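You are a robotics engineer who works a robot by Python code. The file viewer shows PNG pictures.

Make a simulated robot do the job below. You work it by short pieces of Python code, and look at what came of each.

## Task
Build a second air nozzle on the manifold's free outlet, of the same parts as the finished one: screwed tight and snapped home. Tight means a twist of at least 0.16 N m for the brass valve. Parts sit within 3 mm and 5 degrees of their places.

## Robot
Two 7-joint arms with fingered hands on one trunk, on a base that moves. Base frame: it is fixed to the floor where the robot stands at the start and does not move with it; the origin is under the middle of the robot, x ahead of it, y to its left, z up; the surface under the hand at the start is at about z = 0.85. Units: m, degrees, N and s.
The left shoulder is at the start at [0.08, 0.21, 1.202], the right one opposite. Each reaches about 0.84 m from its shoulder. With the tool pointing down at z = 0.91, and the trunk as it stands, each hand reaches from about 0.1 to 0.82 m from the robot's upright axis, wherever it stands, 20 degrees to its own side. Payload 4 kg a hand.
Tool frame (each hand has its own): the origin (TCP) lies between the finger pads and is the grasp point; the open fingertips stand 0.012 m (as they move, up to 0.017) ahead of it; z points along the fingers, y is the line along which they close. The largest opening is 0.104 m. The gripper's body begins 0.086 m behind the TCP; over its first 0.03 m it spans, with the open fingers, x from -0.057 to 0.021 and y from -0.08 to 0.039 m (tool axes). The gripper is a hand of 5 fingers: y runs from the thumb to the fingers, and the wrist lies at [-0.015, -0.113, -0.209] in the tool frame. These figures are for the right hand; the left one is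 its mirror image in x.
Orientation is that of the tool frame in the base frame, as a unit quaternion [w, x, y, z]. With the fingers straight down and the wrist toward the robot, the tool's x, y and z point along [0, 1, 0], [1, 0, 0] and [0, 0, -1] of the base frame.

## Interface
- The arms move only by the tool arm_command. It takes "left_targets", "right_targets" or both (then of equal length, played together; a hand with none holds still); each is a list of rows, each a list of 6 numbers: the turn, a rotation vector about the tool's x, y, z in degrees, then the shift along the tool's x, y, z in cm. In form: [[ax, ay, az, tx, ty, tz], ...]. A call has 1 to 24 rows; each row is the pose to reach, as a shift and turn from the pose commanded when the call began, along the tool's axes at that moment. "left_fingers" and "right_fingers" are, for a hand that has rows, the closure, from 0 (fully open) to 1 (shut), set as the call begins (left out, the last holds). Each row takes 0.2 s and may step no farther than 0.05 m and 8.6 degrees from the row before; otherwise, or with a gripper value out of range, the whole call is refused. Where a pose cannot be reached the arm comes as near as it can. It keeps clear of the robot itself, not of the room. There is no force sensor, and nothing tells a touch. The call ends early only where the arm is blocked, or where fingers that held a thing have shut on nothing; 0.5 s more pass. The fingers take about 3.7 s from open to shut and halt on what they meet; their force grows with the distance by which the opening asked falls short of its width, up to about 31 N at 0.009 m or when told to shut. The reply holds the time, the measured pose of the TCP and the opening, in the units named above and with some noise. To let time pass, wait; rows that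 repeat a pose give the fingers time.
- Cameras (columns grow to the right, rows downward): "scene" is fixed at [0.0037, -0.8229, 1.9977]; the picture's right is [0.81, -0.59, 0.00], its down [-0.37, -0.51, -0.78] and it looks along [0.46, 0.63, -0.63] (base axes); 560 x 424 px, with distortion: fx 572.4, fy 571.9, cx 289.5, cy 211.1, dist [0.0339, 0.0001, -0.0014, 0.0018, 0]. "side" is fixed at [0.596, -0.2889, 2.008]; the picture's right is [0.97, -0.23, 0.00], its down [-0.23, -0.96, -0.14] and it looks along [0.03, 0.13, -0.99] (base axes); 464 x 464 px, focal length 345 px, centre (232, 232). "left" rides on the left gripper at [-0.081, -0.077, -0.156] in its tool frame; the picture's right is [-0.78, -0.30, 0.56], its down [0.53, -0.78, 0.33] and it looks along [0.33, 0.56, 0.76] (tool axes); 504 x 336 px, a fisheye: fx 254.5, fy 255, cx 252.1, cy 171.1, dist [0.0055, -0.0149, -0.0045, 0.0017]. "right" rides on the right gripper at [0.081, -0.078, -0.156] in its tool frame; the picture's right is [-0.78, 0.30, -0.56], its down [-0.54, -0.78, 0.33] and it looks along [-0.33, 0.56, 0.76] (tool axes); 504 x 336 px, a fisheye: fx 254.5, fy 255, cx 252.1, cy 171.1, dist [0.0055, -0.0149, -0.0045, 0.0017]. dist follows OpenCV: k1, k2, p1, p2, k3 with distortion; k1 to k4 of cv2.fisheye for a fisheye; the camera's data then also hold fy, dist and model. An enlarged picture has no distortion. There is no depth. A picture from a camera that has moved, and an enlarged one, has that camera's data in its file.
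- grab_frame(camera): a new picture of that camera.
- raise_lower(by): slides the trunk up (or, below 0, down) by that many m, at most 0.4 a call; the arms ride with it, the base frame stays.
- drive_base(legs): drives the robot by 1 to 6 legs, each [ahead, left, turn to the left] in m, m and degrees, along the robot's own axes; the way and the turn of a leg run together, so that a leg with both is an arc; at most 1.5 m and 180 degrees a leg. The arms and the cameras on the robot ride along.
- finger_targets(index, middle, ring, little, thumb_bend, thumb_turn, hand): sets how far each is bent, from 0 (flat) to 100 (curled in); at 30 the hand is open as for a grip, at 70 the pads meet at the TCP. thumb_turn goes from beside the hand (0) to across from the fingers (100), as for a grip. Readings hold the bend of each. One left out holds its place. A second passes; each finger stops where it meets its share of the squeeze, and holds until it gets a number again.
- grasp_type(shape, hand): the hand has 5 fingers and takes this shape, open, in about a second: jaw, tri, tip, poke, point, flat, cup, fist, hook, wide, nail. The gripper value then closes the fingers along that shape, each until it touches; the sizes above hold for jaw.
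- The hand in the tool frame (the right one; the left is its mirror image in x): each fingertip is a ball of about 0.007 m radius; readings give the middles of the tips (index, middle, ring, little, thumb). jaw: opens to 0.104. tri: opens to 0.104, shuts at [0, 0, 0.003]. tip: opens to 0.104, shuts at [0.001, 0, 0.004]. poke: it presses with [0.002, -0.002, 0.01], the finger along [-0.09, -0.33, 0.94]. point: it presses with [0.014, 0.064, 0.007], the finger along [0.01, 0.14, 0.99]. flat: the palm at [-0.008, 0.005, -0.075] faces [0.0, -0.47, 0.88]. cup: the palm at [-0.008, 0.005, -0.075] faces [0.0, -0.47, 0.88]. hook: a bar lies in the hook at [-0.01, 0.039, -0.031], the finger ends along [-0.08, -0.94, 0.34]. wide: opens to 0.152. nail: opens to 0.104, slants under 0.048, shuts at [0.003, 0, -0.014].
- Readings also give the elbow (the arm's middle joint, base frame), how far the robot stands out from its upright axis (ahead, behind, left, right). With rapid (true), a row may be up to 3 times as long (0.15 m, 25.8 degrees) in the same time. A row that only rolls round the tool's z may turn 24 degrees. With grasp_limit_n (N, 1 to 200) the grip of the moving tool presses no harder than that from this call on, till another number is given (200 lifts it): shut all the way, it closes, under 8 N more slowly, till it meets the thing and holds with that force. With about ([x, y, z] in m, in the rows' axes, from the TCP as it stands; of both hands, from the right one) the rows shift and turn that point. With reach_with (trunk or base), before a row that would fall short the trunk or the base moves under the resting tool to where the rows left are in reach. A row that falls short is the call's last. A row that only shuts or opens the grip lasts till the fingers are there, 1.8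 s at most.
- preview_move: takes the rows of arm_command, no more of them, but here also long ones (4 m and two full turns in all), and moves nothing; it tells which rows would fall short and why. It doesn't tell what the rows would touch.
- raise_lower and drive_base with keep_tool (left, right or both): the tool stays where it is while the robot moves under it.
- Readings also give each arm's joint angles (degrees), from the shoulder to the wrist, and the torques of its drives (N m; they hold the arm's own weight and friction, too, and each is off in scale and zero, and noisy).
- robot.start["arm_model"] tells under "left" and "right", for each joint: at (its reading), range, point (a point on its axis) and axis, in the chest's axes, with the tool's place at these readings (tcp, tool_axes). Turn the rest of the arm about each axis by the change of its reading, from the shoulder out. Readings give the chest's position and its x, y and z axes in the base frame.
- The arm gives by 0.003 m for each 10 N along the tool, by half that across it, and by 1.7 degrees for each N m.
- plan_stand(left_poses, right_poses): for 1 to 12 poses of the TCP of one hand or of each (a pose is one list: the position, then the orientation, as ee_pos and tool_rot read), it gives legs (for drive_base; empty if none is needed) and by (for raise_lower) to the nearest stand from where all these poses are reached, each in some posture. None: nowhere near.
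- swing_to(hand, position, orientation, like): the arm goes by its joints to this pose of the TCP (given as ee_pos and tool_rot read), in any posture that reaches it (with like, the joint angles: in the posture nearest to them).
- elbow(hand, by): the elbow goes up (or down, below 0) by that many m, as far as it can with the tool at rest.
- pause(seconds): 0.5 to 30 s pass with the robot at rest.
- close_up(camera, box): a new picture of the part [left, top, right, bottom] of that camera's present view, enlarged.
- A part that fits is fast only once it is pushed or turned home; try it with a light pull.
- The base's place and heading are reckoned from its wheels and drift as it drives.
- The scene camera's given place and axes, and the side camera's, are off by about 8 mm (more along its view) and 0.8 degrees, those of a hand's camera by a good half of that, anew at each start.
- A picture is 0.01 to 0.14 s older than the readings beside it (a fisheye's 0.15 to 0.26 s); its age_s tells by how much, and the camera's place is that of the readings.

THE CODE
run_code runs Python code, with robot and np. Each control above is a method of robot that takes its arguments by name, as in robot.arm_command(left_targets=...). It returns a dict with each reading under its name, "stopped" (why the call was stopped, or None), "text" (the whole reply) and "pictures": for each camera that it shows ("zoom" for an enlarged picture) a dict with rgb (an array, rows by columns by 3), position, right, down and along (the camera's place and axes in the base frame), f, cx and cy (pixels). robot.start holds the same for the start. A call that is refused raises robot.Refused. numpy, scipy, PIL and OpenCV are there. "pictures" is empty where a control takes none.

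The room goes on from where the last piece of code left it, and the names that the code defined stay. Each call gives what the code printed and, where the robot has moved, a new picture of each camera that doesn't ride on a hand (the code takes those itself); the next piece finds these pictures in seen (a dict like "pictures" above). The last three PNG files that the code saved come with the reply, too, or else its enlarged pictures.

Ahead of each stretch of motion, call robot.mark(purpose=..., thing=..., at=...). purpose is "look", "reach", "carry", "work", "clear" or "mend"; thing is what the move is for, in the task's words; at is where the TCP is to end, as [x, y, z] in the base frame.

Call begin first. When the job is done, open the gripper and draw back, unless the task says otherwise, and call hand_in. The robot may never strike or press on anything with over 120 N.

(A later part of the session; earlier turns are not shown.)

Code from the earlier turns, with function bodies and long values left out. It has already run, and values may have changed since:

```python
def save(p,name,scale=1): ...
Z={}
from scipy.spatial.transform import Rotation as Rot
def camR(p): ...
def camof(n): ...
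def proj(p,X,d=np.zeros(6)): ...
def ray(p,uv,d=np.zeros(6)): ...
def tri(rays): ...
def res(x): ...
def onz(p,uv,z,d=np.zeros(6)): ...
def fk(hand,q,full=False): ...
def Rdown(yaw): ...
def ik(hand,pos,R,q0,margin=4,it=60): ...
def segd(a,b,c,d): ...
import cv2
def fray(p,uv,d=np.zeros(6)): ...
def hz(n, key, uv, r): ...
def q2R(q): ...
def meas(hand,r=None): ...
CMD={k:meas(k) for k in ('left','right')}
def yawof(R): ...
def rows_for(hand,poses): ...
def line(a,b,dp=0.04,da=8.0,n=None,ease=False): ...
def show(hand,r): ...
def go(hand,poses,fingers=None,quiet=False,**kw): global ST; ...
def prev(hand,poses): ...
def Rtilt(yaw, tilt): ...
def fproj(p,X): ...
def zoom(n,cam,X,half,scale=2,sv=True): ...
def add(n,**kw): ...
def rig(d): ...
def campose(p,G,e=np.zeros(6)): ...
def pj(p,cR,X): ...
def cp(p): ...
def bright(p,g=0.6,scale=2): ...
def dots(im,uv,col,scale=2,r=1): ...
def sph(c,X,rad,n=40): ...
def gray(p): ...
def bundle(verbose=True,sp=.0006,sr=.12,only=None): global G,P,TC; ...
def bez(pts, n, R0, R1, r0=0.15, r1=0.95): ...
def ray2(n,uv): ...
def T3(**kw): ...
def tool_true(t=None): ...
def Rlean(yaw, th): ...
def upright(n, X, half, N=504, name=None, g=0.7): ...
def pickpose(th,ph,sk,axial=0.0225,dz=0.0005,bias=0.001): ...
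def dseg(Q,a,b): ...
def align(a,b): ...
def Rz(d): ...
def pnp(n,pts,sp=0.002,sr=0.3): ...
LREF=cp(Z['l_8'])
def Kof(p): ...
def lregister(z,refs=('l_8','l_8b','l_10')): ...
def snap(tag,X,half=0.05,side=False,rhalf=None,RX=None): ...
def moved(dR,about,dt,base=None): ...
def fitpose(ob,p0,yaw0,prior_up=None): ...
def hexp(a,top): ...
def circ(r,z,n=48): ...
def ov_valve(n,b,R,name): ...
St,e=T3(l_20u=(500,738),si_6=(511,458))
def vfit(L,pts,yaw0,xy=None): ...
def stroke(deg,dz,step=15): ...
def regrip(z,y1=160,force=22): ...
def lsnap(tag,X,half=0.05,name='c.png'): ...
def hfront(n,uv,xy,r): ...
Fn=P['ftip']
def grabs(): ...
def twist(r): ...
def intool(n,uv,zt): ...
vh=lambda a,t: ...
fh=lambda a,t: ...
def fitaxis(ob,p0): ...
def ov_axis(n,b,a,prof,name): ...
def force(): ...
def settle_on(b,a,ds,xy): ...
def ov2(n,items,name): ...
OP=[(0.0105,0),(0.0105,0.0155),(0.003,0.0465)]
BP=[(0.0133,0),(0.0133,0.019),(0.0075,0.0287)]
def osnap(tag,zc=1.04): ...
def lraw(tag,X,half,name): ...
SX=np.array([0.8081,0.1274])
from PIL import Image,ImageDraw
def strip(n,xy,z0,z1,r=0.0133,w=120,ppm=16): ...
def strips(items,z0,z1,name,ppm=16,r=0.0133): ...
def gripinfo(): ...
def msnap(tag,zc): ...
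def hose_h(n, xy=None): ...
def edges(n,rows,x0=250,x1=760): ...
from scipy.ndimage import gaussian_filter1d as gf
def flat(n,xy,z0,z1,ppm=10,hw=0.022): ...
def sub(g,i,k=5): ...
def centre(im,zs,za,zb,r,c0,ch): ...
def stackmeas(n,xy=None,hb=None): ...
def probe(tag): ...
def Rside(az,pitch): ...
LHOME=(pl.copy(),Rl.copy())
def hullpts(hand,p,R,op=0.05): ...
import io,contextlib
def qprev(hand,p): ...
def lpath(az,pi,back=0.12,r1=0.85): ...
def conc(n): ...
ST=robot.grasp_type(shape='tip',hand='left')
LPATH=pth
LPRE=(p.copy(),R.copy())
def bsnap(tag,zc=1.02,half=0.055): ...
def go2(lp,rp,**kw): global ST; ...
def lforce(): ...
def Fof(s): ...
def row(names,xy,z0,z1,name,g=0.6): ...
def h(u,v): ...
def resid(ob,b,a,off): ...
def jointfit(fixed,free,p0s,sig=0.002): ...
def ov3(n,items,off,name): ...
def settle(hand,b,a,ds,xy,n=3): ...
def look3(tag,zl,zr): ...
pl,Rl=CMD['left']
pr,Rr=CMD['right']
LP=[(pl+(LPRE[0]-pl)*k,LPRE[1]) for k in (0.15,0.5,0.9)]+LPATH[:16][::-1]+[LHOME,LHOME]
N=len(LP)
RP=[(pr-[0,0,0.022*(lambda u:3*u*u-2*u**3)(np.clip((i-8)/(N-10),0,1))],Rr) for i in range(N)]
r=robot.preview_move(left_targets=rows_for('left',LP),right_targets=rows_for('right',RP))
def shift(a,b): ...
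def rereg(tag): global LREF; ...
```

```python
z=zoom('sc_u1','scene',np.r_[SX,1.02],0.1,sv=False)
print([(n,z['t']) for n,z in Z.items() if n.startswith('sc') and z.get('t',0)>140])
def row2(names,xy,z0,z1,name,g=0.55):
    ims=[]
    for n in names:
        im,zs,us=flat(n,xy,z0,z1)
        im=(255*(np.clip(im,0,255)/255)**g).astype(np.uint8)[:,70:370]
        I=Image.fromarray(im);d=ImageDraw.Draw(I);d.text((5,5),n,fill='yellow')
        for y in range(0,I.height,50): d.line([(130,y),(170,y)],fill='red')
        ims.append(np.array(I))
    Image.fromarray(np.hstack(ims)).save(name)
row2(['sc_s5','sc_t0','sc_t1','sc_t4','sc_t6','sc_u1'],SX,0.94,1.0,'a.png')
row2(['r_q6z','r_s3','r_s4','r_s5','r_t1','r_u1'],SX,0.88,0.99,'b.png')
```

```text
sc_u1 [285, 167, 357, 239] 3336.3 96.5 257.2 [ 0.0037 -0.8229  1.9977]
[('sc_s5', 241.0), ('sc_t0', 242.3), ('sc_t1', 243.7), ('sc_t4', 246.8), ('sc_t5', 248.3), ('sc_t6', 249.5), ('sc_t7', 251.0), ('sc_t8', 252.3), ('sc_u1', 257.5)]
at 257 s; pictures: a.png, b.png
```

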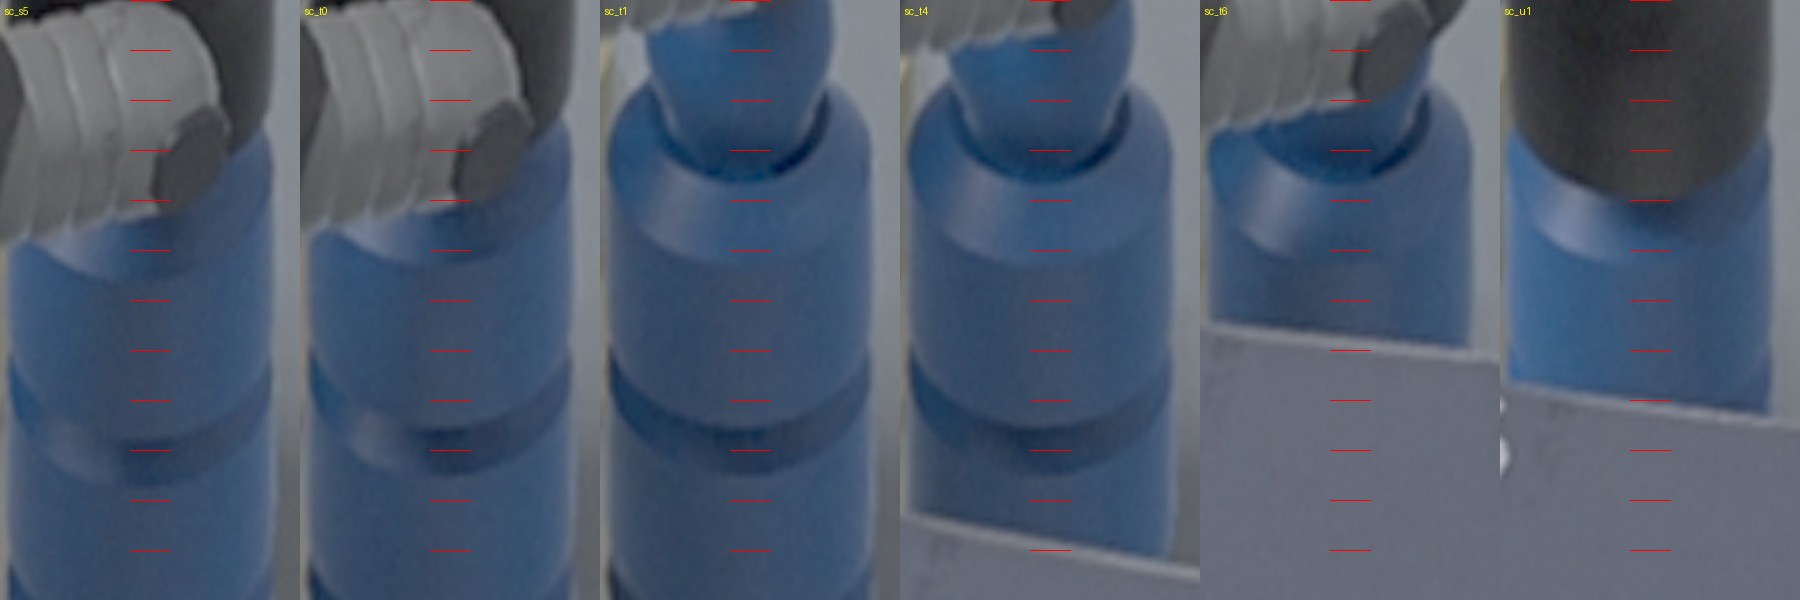

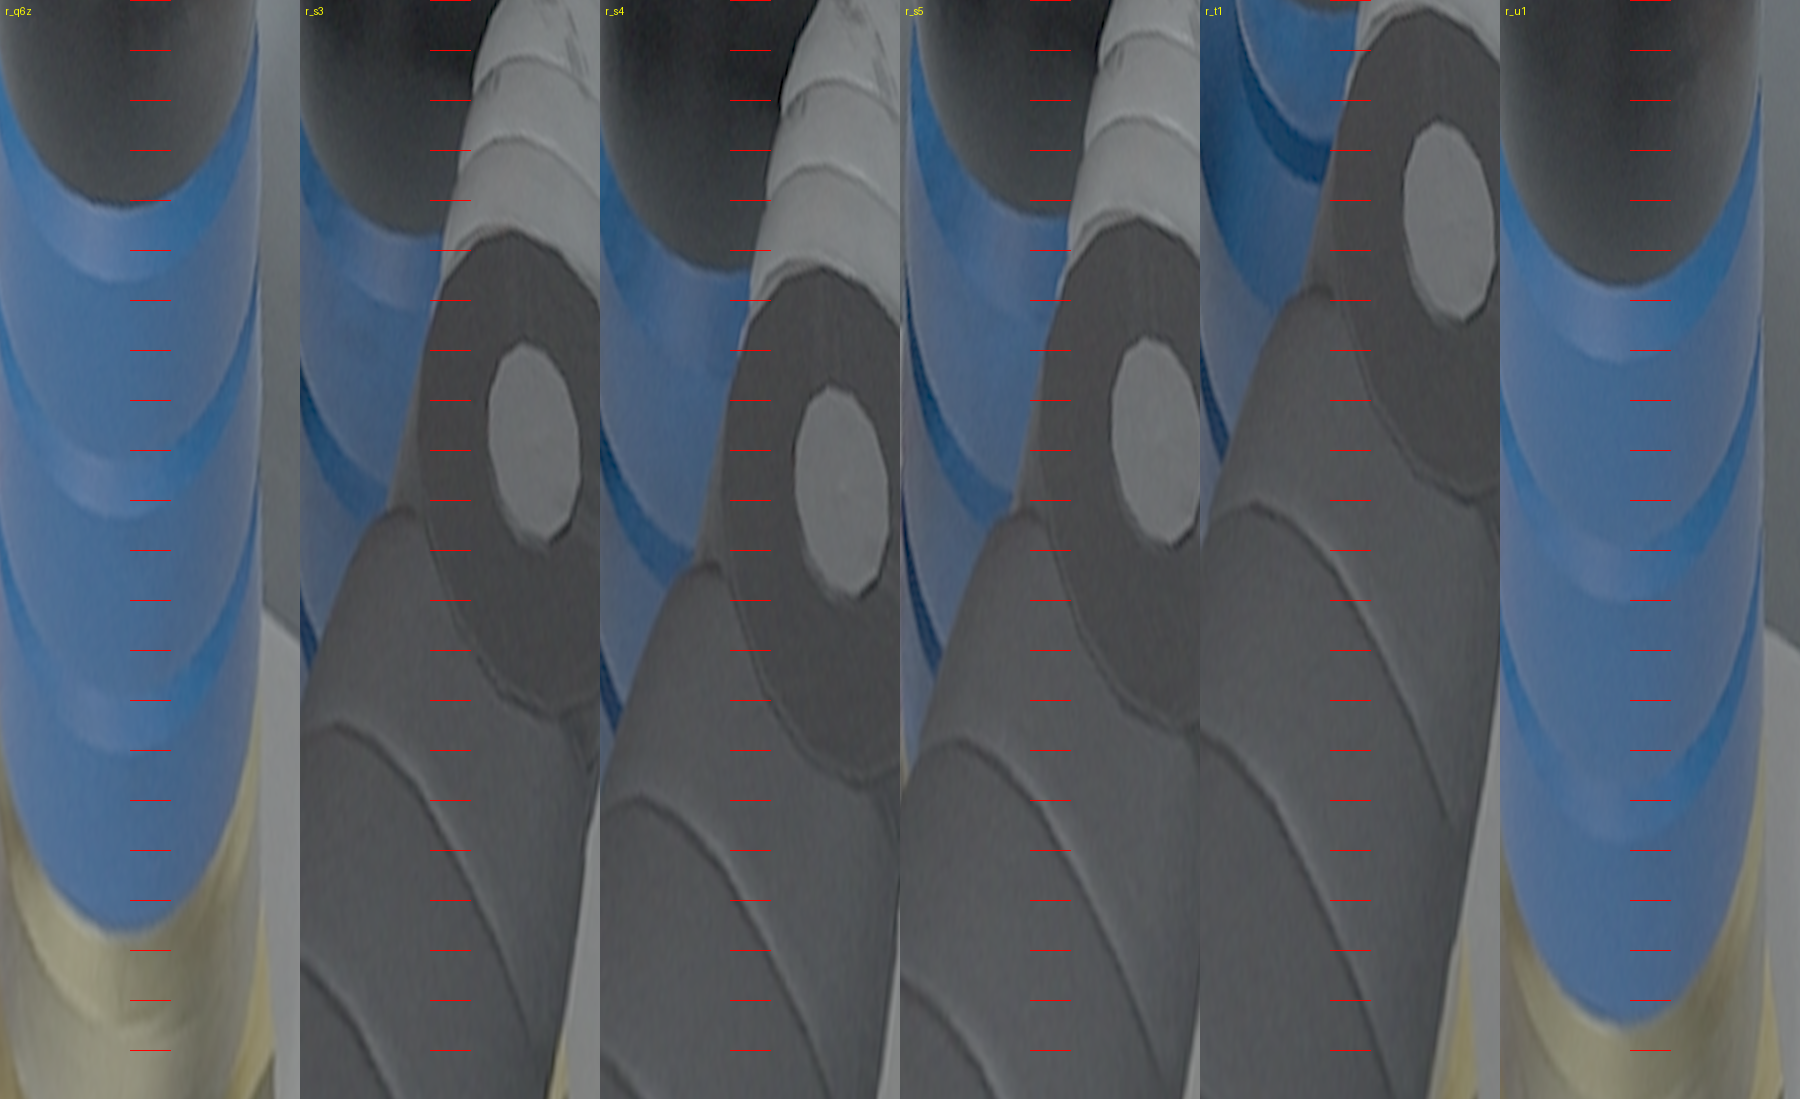

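```python
obB=[('l_u1tu','pt',0.0398,[(495,602)]),('l_u1tu','sil',0.0133,[(366,820),(366,960),(624.5,820),(625,960)]),('l_u1tu','sph',(0.0066,0.0347),[(431,652),(559.5,652)]),
     ('r_u1','c',(0.0075,0.0287),[(462,420),(483,362),(530,493),(483,470)]),('r_u1','c',(0.0133,0.019),[(465,311),(500,560)]),
     ('r_u1','c',(0.0133,0.0),[(288,455),(302,395),(305,520),(345,565)]),('r_u1','sil',0.0133,[(380,335),(440,572)])]
obO=[('l_u1tu','pt',0.0465,[(490.5,115)]),('l_u1tu','sil',0.0105,[(391.5,545),(391.5,558),(594,530),(593.5,558)]),('l_u1tu','c',(0.0105,0.0),[(440,565.5),(550,565.5)]),
     ('r_u1','pt',0.0465,[(922,295)]),('r_u1','c',(0.0105,0.0),[(514,395),(527,335),(533,452),(565,297)]),('r_u1','c',(0.0105,0.0155),[(690,259),(775,432)])]
((bO,aO),),off=jointfit([(obB,np.r_[SX,0.9905])],[obO],[np.r_[SX,1.034]])
items=[(np.r_[SX,0.9905],np.array([0,0,1.]),BP+[(0.0042,0.0398)],'red'),(bO,aO,OP,'cyan')]
ov3('r_u1',items,off,'b.png');print(CMD['right'])
```

```text
base [0.8084 0.1274 1.0338] off [0.28 0.  ] tilt [-0.1  1.1]
{'l_u1tu': array([-0.1, -0.9,  0.4]), 'r_u1': array([-0.2, -2.4,  2. ])} rms 0.57
(array([0.8057, 0.1288, 1.0499]), array([[-0.7072,  0.7068,  0.0174],
       [ 0.7059,  0.7072, -0.0397],
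       [-0.0403, -0.0158, -0.9991]]))
at 257 s; pictures: b.png
```

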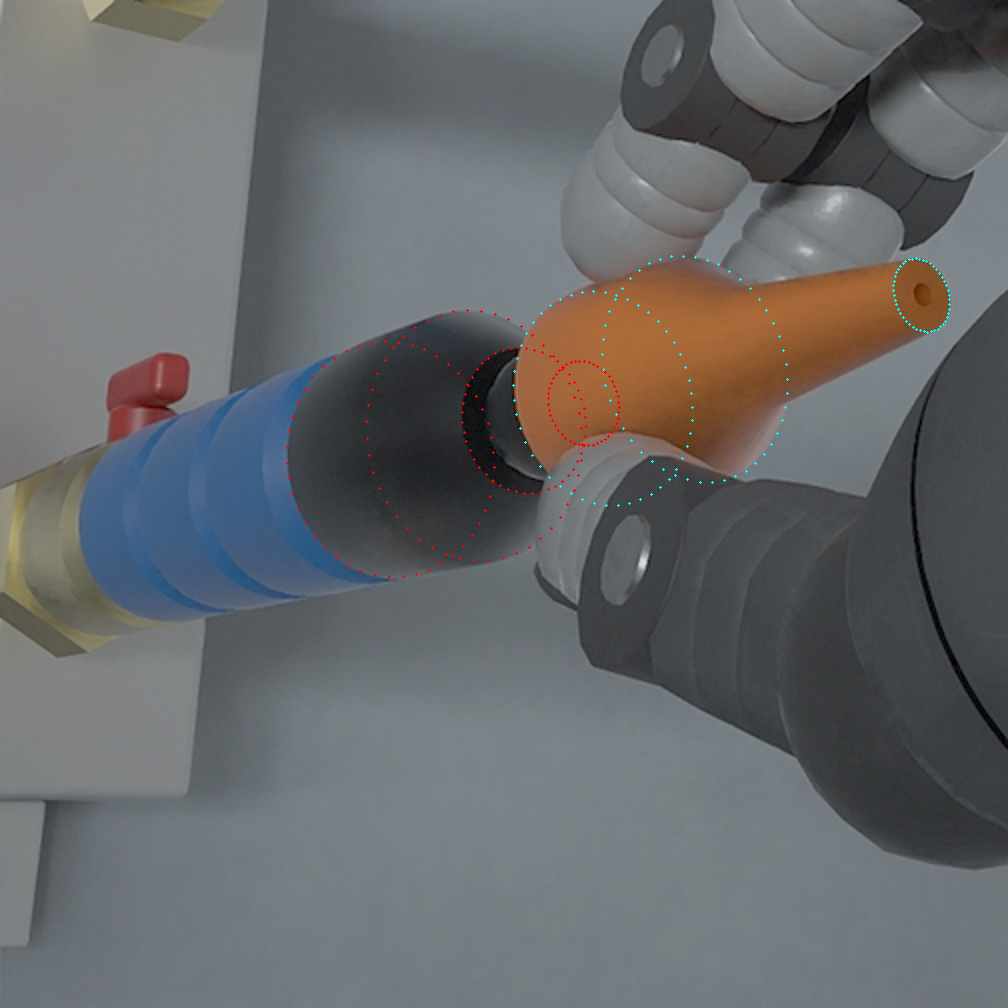

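```python
def gap(n,xy=None):
    xy=SX if xy is None else xy
    im,zs,us=flat(n,xy,0.985,1.11)
    o=(im[...,0]-im[...,2])[:,170:270].max(1);g=gf(o,1.5,order=1);i=np.argmax(o>0.45*np.percentile(o,90));i+=np.argmax(g[i-8:i+8])-8;top=1.11-sub(g,i)/1e4
    return top
TOPF=gap('l_fc',Fn);print('finished top',TOPF)
REC=[]
def oprobe(tag):
    F=force()
    with contextlib.redirect_stdout(io.StringIO()):
        lraw(tag+'t',np.r_[St[:2],1.035],0.047,'a.png');lraw(tag+'v',np.r_[St[:2],0.93],0.04,None);lraw(tag+'m',np.r_[St[:2],0.995],0.04,None);lraw(tag,np.r_[St[:2],0.987],0.1,None)
        z=zoom('r_'+tag,'right',np.r_[SX,1.01],0.05,sv=False);bright(z).save('b.png')
    hh=hose_h('l_'+tag+'v')[1]-29.0;t=(gap('l_'+tag+'t')-TOPF)*1000
    REC.append((tag,round(CMD['right'][0][2],4),F.round(1),round(hh,2),round(t-hh,2)));print(REC[-1]);gripinfo()
oprobe('u1c')
RP=settle('right',bO,aO,[0.001,0.003,0.0055,0.0075,0.009,0.009],SX,n=2)
robot.mark(purpose='work',thing='press the orange tip home on the adapter',at=[float(v) for v in RP[-1][0]-[0,0,0.005]])
go('right',RP);oprobe('u2')
```

```text
finished top 1.0671959489438325
force by hand [-0.  -0.4  0.1]
('u1c', np.float64(1.0499), array([-0. , -0.4,  0.1]), np.float64(-1.05), np.float64(14.03))
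centre [-0.2  1.2] d 15.2 [66.0, 66.0, 100.0, 100.0, 65.0, 100.0]
t=259.0 right pos [0.8067 0.1285 1.0413] err_mm [ 1.2 -0.   0.4] rot_err [-0.39 -0.19 -0.06] yaw 45.0 open 0.0149 stopped None
   q [43.1, 98.7, -84.9, 108.7, 83.5, -58.7, 25.0] tau [-0.87, 9.23, 4.86, 0.1, -0.11, 0.56, -0.08] chest z 1.2022
force by hand [-1.7 -1.4 -0.5]
('u2', np.float64(1.0409), array([-1.7, -1.4, -0.5]), np.float64(-1.05), np.float64(6.02))
centre [-0.8  0.6] d 14.8 [67.0, 65.0, 100.0, 100.0, 64.0, 100.0]
at 259 s; pictures: scene, side, a.png, b.png
```

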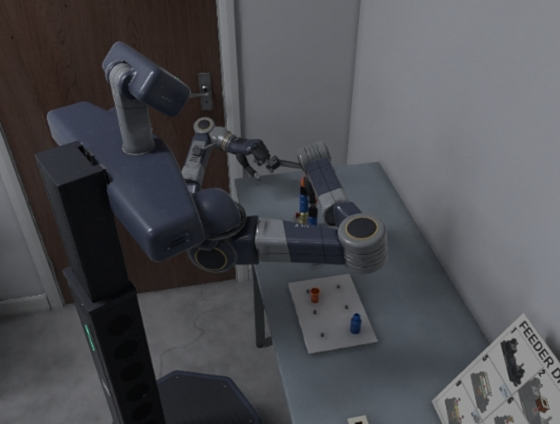

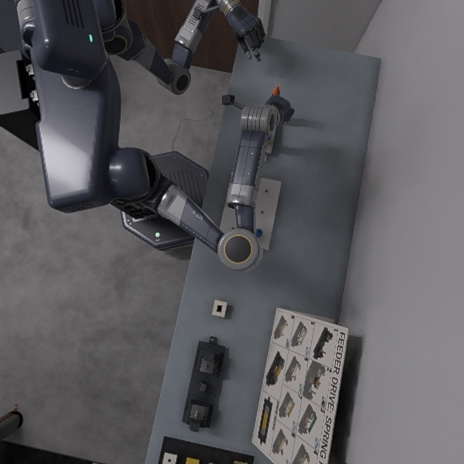

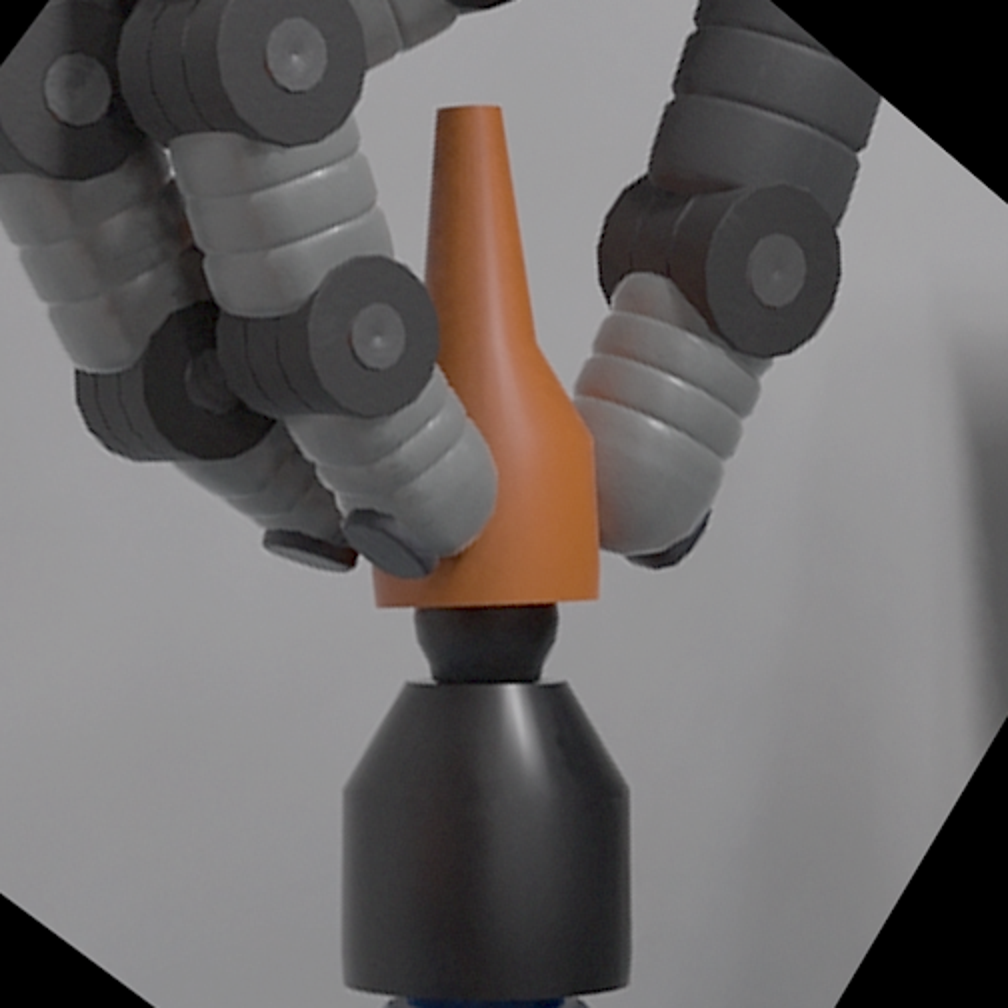

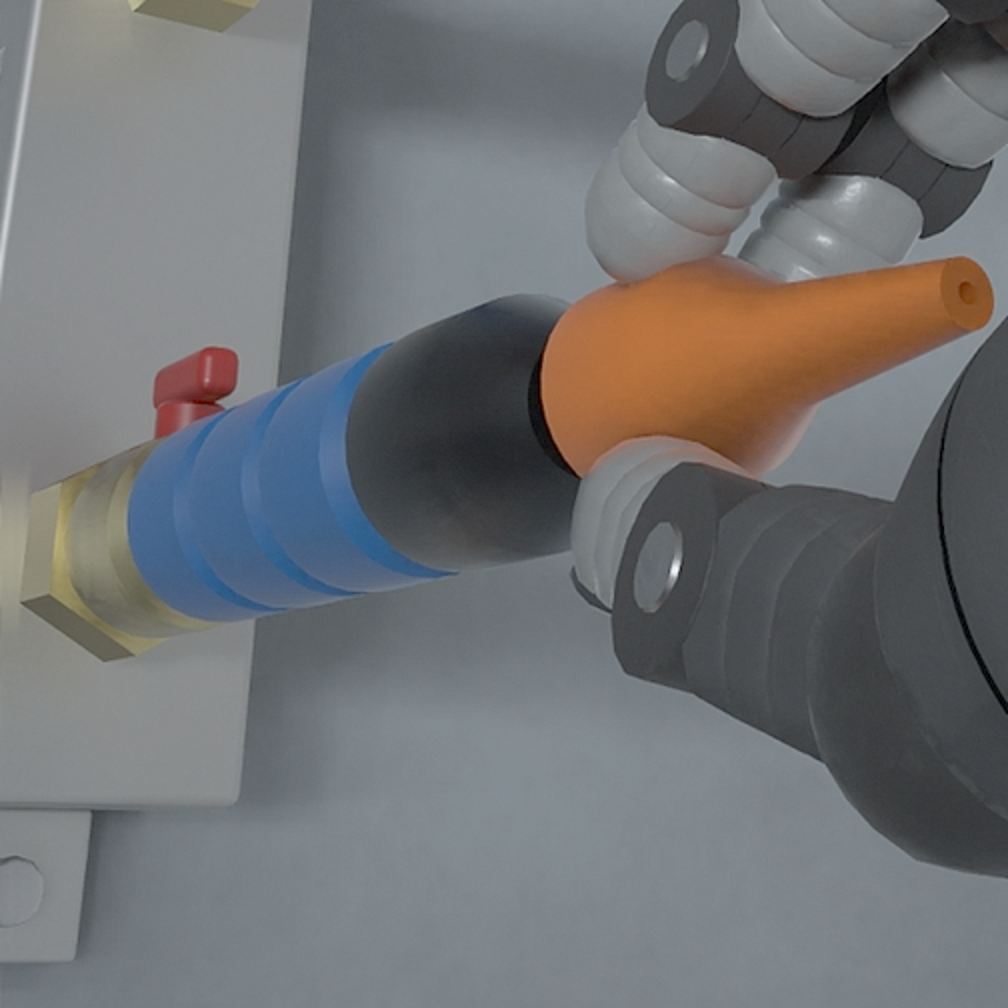

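```python
obB=[('l_u2tu','c',(0.0075,0.0287),[(406,684),(567,684)]),('l_u2tu','sil',0.0133,[(343,810),(343,970),(630.5,810),(630.5,970)]),('l_u2tu','sph',(0.0066,0.0347),[(415,615),(557.5,615)]),
     ('r_u2','c',(0.0075,0.0287),[(528,400),(535,440),(555,466)]),('r_u2','c',(0.0133,0.019),[(525,293),(560,553)]),
     ('r_u2','c',(0.0133,0.0),[(346,445),(360,385),(363,510),(405,555)]),('r_u2','sil',0.0133,[(440,321),(500,565)])]
obO=[('l_u2tu','pt',0.0465,[(468.5,107)]),('l_u2tu','sil',0.0105,[(373,575),(374.5,600),(598,570),(599,592)]),('l_u2tu','c',(0.0105,0.0),[(440,605.5),(550,602)]),
     ('r_u2','pt',0.0465,[(967,293)]),('r_u2','c',(0.0105,0.0),[(541,390),(554,332),(560,449),(592,294)]),('r_u2','c',(0.0105,0.0155),[(720,255),(805,432)])]
((bO,aO),),off=jointfit([(obB,np.r_[SX,0.9905])],[obO],[np.r_[SX,1.026]])
row(['l_u1c','l_u2'],SX,0.9,1.09,'a.png')
print(ST['right_fingertips'])
```

```text
base [0.8081 0.1273 1.0264] off [-0.02 -0.1 ] tilt [ 2.28 -0.23]
{'l_u2tu': array([-0.6, -1.5,  0.9]), 'r_u2': array([-1.7, -1.7,  2.5])} rms 0.61
[[0.0091, 0.0116, 0.0032], [-0.0082, 0.0134, 0.0035], [-0.0251, -0.004, -0.066], [-0.0376, -0.0057, -0.0712], [-0.001, -0.0141, 0.0021]]
at 259 s; pictures: a.png
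```

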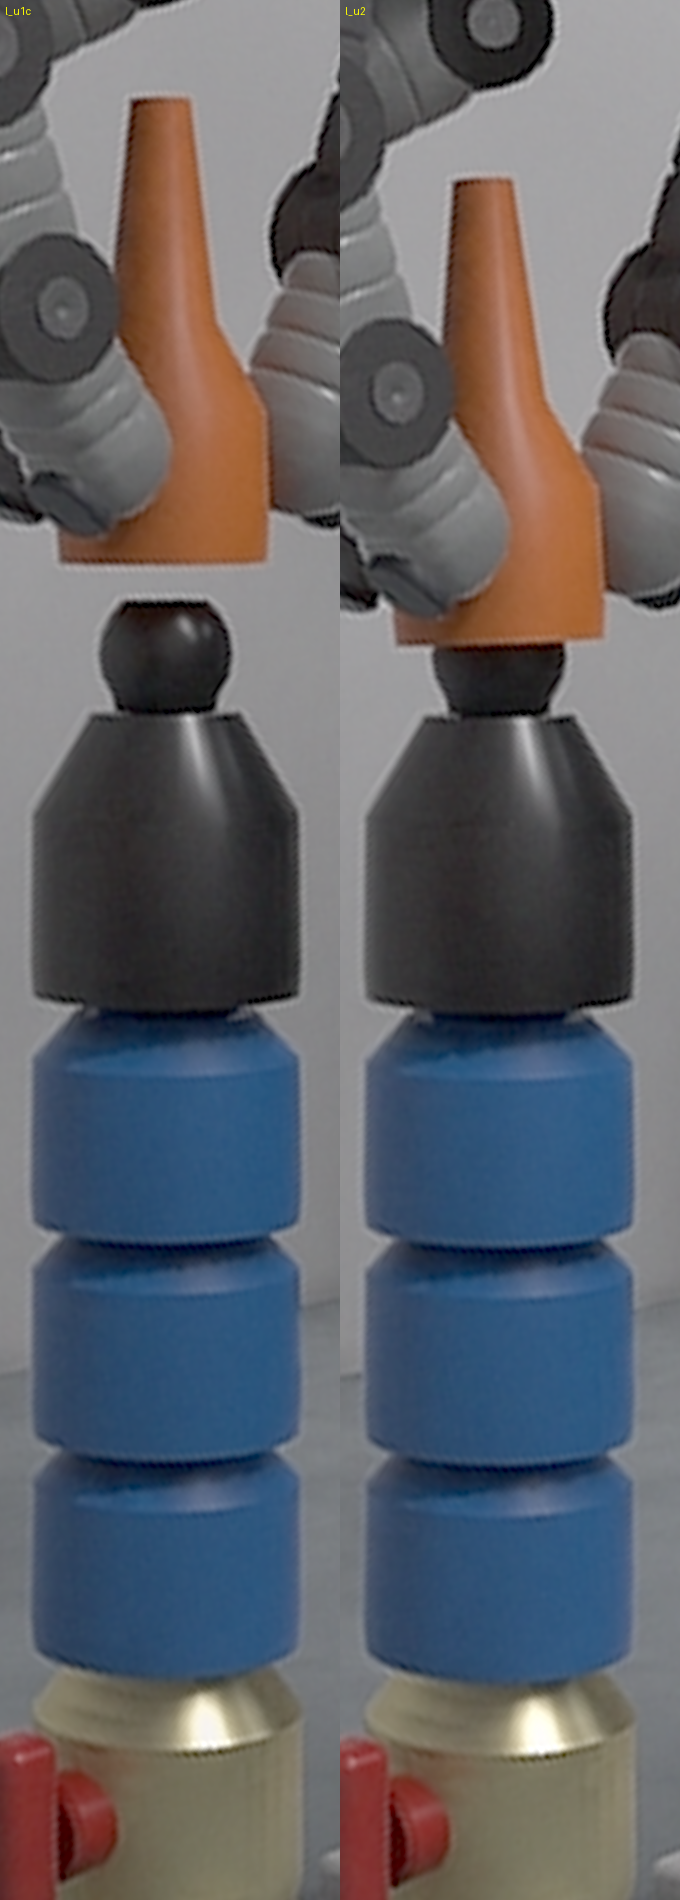

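```python
RP=settle('right',bO,aO,[0.001,0.0025,0.004,0.005],SX-[0.0007,0.0003],n=2)
go('right',RP,fingers=1.0,grasp_limit_n=11);oprobe('u3');print(ST['right_fingertips'])
```

```text
t=260.0 right pos [0.8052 0.1298 1.0388] err_mm [1.  1.4 3. ] rot_err [ 0.05 -0.1  -0.07] yaw 45.0 open 0.0139 stopped None
   q [43.8, 98.4, -85.5, 110.7, 79.9, -57.3, 27.0] tau [-0.98, 7.53, 2.87, 0.58, 0.1, 0.2, -0.06] chest z 1.2012
force by hand [-0.9 -0.  -7.2]
('u3', np.float64(1.0358), array([-0.9, -0. , -7.2]), np.float64(-1.09), np.float64(4.71))
centre [-1.1  1.2] d 15.1 [66.0, 65.0, 100.0, 100.0, 65.0, 100.0]
[[0.0091, 0.0123, 0.0045], [-0.0086, 0.0143, 0.0029], [-0.0251, -0.004, -0.066], [-0.0376, -0.0057, -0.0712], [0.0003, -0.0138, 0.0031]]
at 260 s; pictures: scene, side, a.png, b.png
```

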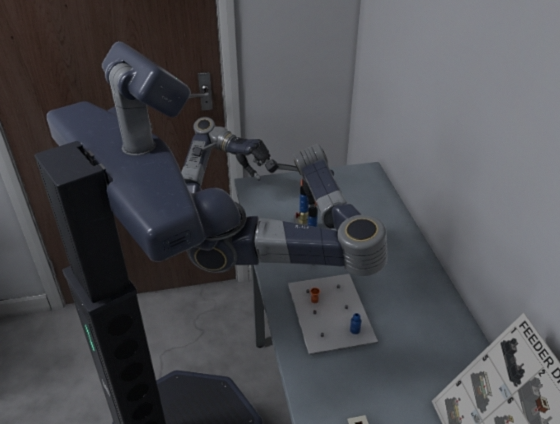

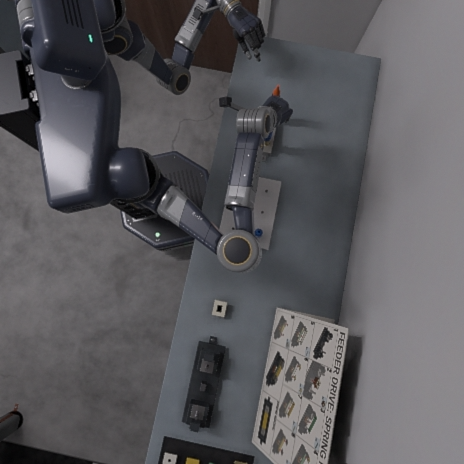

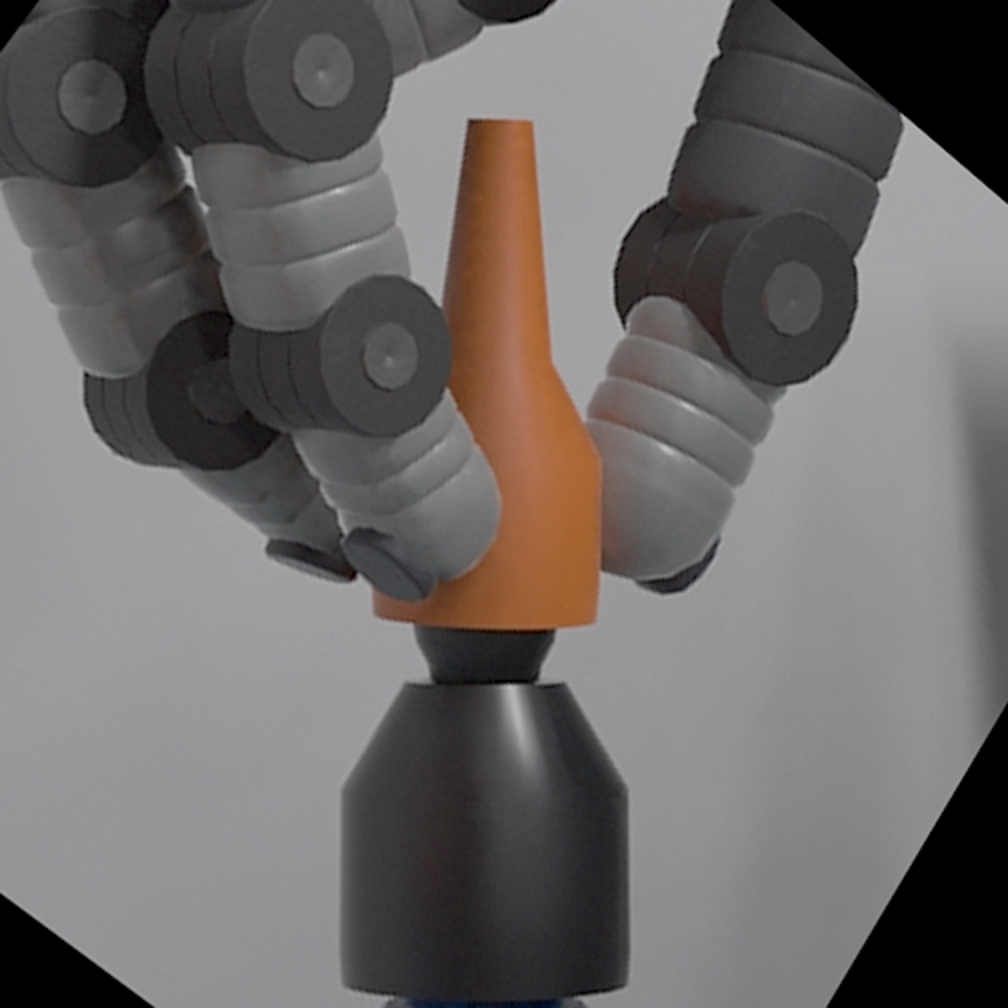

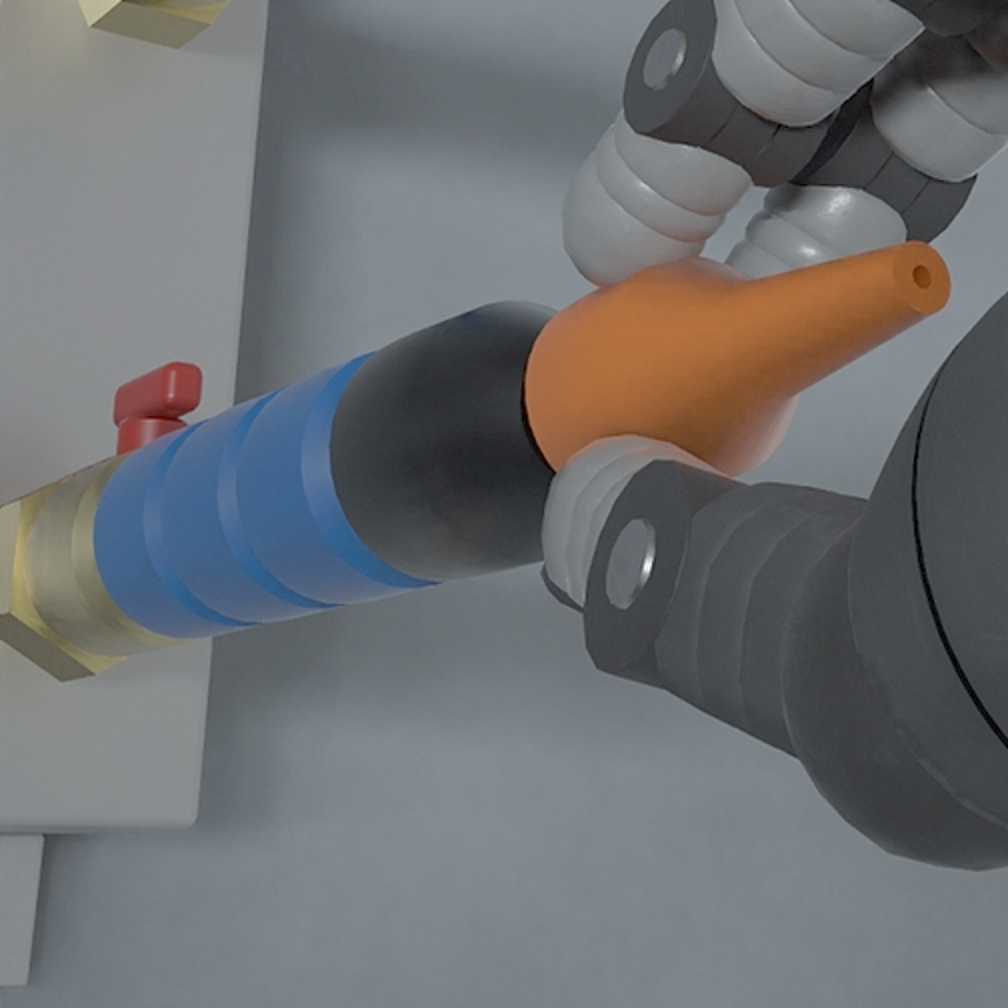

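```python
obB=[('l_u3tu','c',(0.0075,0.0287),[(405,684),(566,684)]),('l_u3tu','sil',0.0133,[(341.5,810),(341.5,970),(629,810),(629,970)]),
     ('r_u3','c',(0.0075,0.0287),[(521,410),(528,442)]),('r_u3','c',(0.0133,0.019),[(510,301),(535,564)]),
     ('r_u3','c',(0.0133,0.0),[(330,455),(343,395),(347,520),(390,565)]),('r_u3','sil',0.0133,[(425,331),(485,574)])]
obO=[('l_u3tu','pt',0.0465,[(501,120)]),('l_u3tu','sil',0.0105,[(373,595),(372.5,612),(600,570),(598.5,615)]),('l_u3tu','c',(0.0105,0.0),[(440,628),(550,629)]),
     ('r_u3','pt',0.0465,[(921,277)]),('r_u3','c',(0.0105,0.0),[(525,388),(538,337),(545,455),(578,297)]),('r_u3','c',(0.0105,0.0155),[(700,257),(785,432)])]
((bO,aO),),off=jointfit([(obB,np.r_[SX,0.9905])],[obO],[np.r_[SX,1.025]])
items=[(np.r_[SX,0.9905],np.array([0,0,1.]),BP+[(0.0042,0.0398)],'red'),(bO,aO,OP,'cyan'),(np.r_[SX,0.926],np.array([0,0,1.]),[(0.0133,0),(0.0133,0.0586)],'yellow')]
ov3('r_u3',items,off,'b.png');print(CMD['right'])
```

```text
base [0.8081 0.1277 1.0252] off [-0.05  0.26] tilt [-2.87  2.63]
{'l_u3tu': array([-1. , -0.9,  1. ]), 'r_u3': array([-0.6, -1. ,  2.8])} rms 0.68
(array([0.8042, 0.1284, 1.0358]), array([[-0.7056,  0.7064,  0.0556],
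       [ 0.7064,  0.7074, -0.0245],
       [-0.0567,  0.022 , -0.9982]]))
at 260 s; pictures: b.png
```

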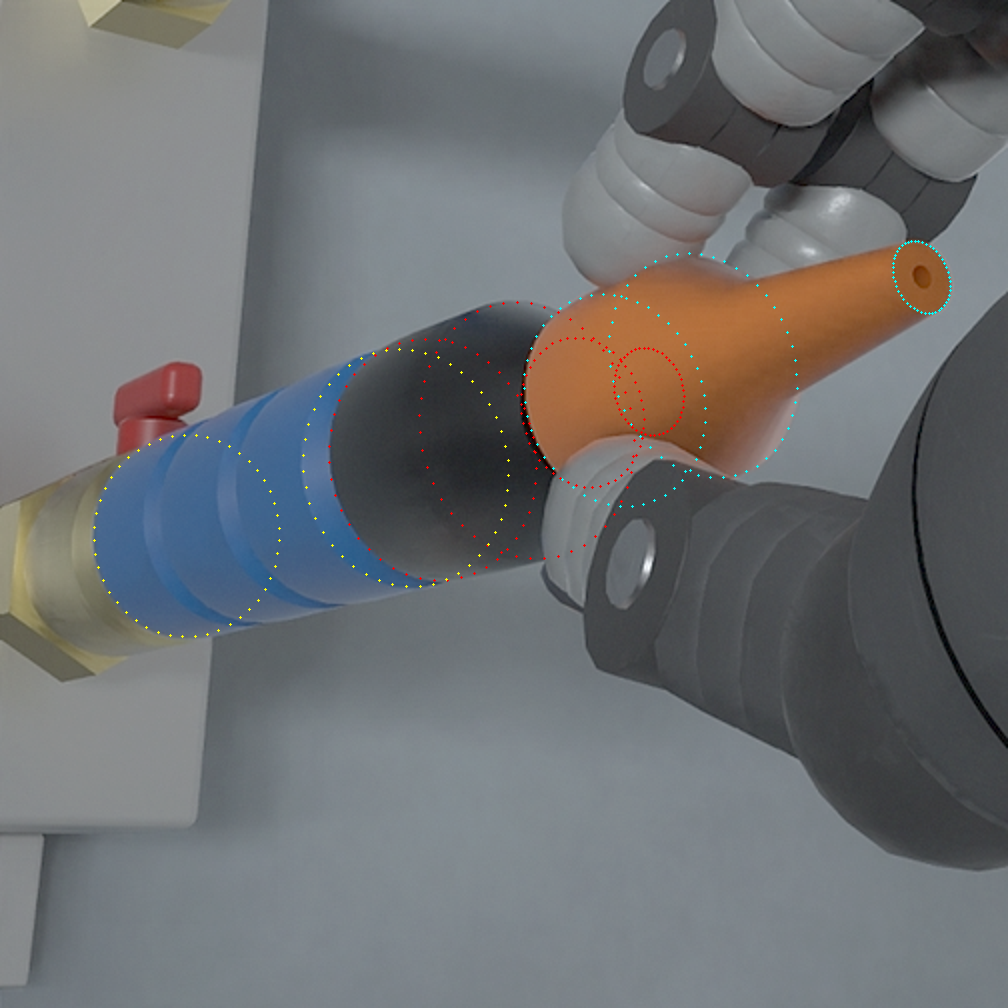

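```python
a_=aO.copy();a_[:2]*=0.87;a_/=np.linalg.norm(a_)
RP=settle('right',np.r_[SX,1.0252],a_,[0.0005,0.0015,0.003,0.003],SX-[0.0003,0.0001],n=2)
go('right',RP);oprobe('u4');print(ST['right_fingertips'])
```

```text
t=261.1 right pos [0.8055 0.1277 1.0381] err_mm [ 1.1 -0.1  5.1] rot_err [-0.19 -0.34  0.1 ] yaw 45.1 open 0.0147 stopped None
   q [44.7, 96.6, -85.1, 109.4, 82.7, -56.8, 24.4] tau [-0.71, 6.95, 1.83, 0.93, 0.16, -0.29, -0.18] chest z 1.2012
force by hand [-1.6 -0.9 -9.7]
('u4', np.float64(1.033), array([-1.6, -0.9, -9.7]), np.float64(-1.08), np.float64(3.46))
centre [-1.1  1.2] d 15.1 [66.0, 66.0, 100.0, 100.0, 65.0, 100.0]
[[0.0091, 0.0123, 0.0045], [-0.0086, 0.0143, 0.0029], [-0.0251, -0.004, -0.066], [-0.0376, -0.0057, -0.0712], [0.0003, -0.0138, 0.0031]]
at 261 s; pictures: scene, side, a.png, b.png
```

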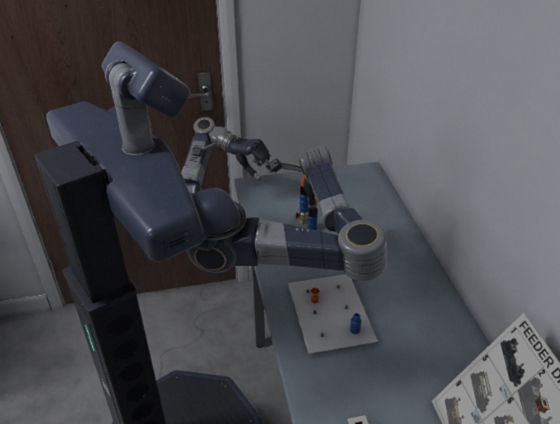

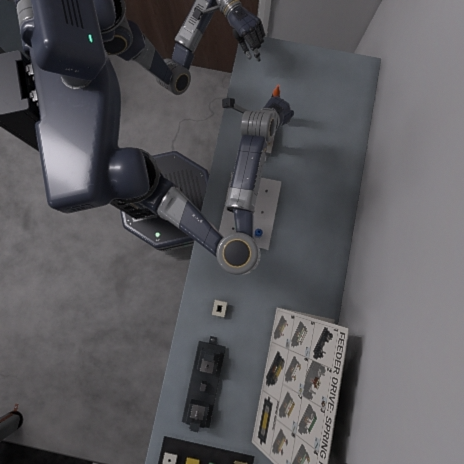

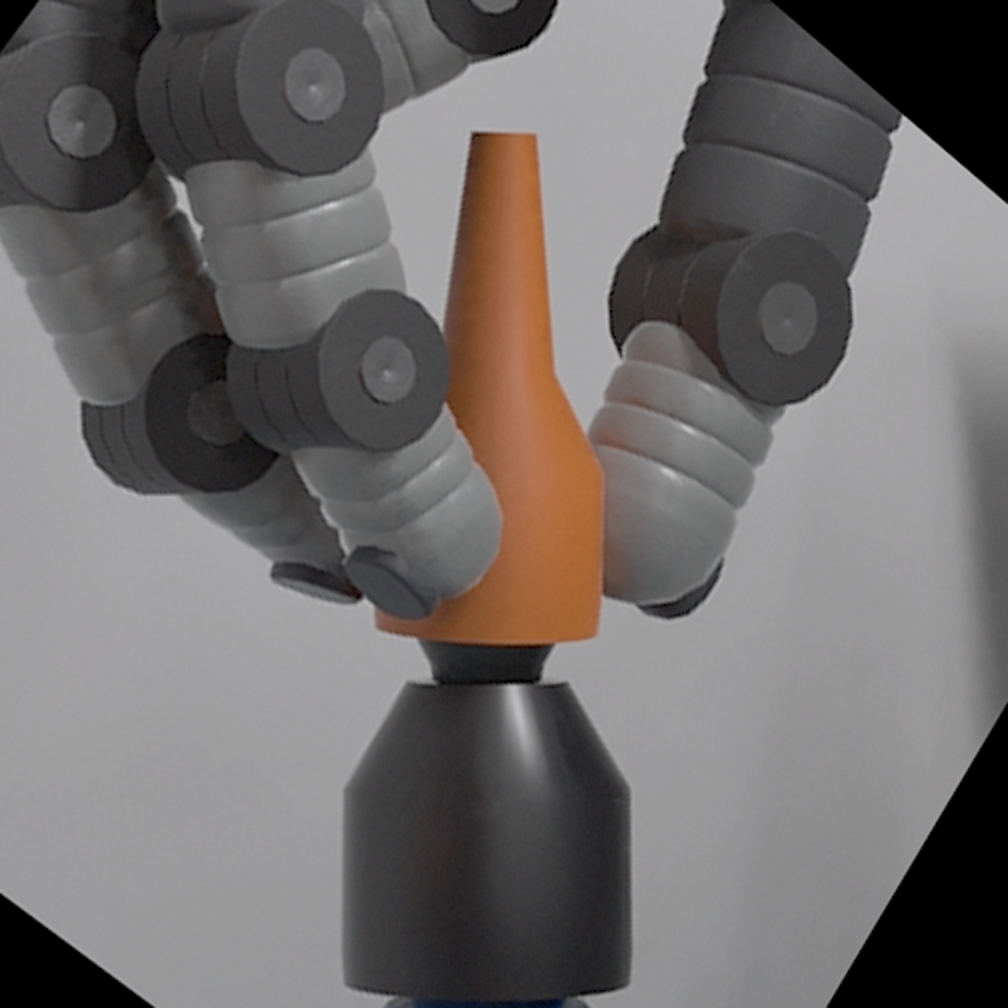

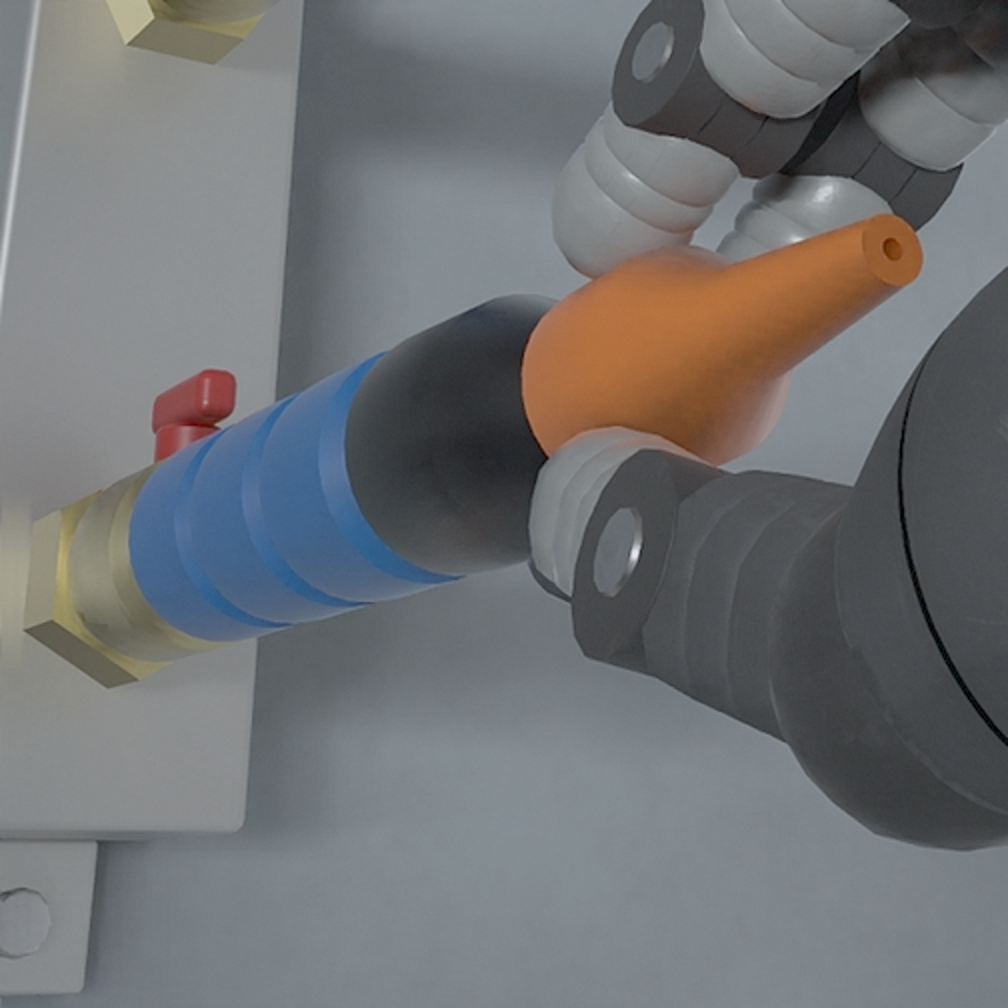

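```python
obB=[('l_u4tu','c',(0.0075,0.0287),[(407,684),(568,684)]),('l_u4tu','sil',0.0133,[(343.5,810),(343.5,970),(630.5,810),(630.5,970)]),
     ('r_u4','c',(0.0133,0.019),[(525,294),(525,562)]),
     ('r_u4','c',(0.0133,0.0),[(345,450),(358,390),(362,515),(405,560)]),('r_u4','sil',0.0133,[(440,324),(490,571)]),
     ('r_u4','c',(0.0133,-0.0645),[(130,540),(145,485),(150,605),(205,639)])]
obO=[('l_u4tu','pt',0.0465,[(505,133)]),('l_u4tu','sil',0.0105,[(375,612),(374.5,624),(602,590),(600,628)]),('l_u4tu','c',(0.0105,0.0),[(440,641),(550,643)]),
     ('r_u4','pt',0.0465,[(892,250)]),('r_u4','c',(0.0105,0.0),[(523,380),(536,328),(543,448),(575,292)]),('r_u4','c',(0.0105,0.0155),[(685,247),(780,420)])]
((bO,aO),),off=jointfit([(obB,np.r_[SX,0.9905])],[obO],[np.r_[SX,1.024]])
print('tool up',np.degrees(-CMD['right'][1][:2,2]))
```

```text
base [0.8083 0.1274 1.0227] off [ 0.25 -0.02] tilt [-3.38  3.38]
{'l_u4tu': array([ 0.6, -4.8,  1. ]), 'r_u4': array([ 0.1, -1.8, -1. ])} rms 1.55
tool up [-0.6869 -0.8831]
at 261 s; pictures: none, as the robot has not moved
```

```python
pr,Rr=CMD['right'];base=(pr+[0.0005,0.0002,0.0042],Rr)
rv=Rot.from_matrix(align(aO,np.array([0,0,1.]))).as_rotvec()
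RP=[(pr+[0.0003,0.0001,0.003],Rr),base]+[moved(Rot.from_rotvec(rv*k).as_matrix(),np.r_[SX,1.0252],np.zeros(3),base=base) for k in (0.4,0.8,1,1)]
go('right',RP,fingers=1.0,grasp_limit_n=13);oprobe('u5');print(ST['right_fingertips'],'tool up',np.degrees(-CMD['right'][1][:2,2]))
```

```text
t=262.3 right pos [0.8049 0.1286 1.0375] err_mm [-0.7  1.3  0.2] rot_err [-0.48 -0.18  0.11] yaw 45.0 open 0.0148 stopped None
   q [45.8, 94.9, -84.3, 106.9, 88.2, -56.6, 20.3] tau [-0.16, 8.82, 4.57, -0.17, -0.23, 0.53, -0.15] chest z 1.2017
force by hand [-1.1 -1.8 -1.3]
('u5', np.float64(1.0373), array([-1.1, -1.8, -1.3]), np.float64(-1.05), np.float64(2.99))
centre [-1.   1.2] d 15.1 [66.0, 65.0, 100.0, 100.0, 65.0, 100.0]
[[0.0081, 0.0133, 0.0027], [-0.0086, 0.0143, 0.0029], [-0.0251, -0.004, -0.066], [-0.0376, -0.0057, -0.0712], [0.0003, -0.0138, 0.0031]] tool up [ 2.6963 -4.2576]
at 262 s; pictures: scene, side, a.png, b.png
```

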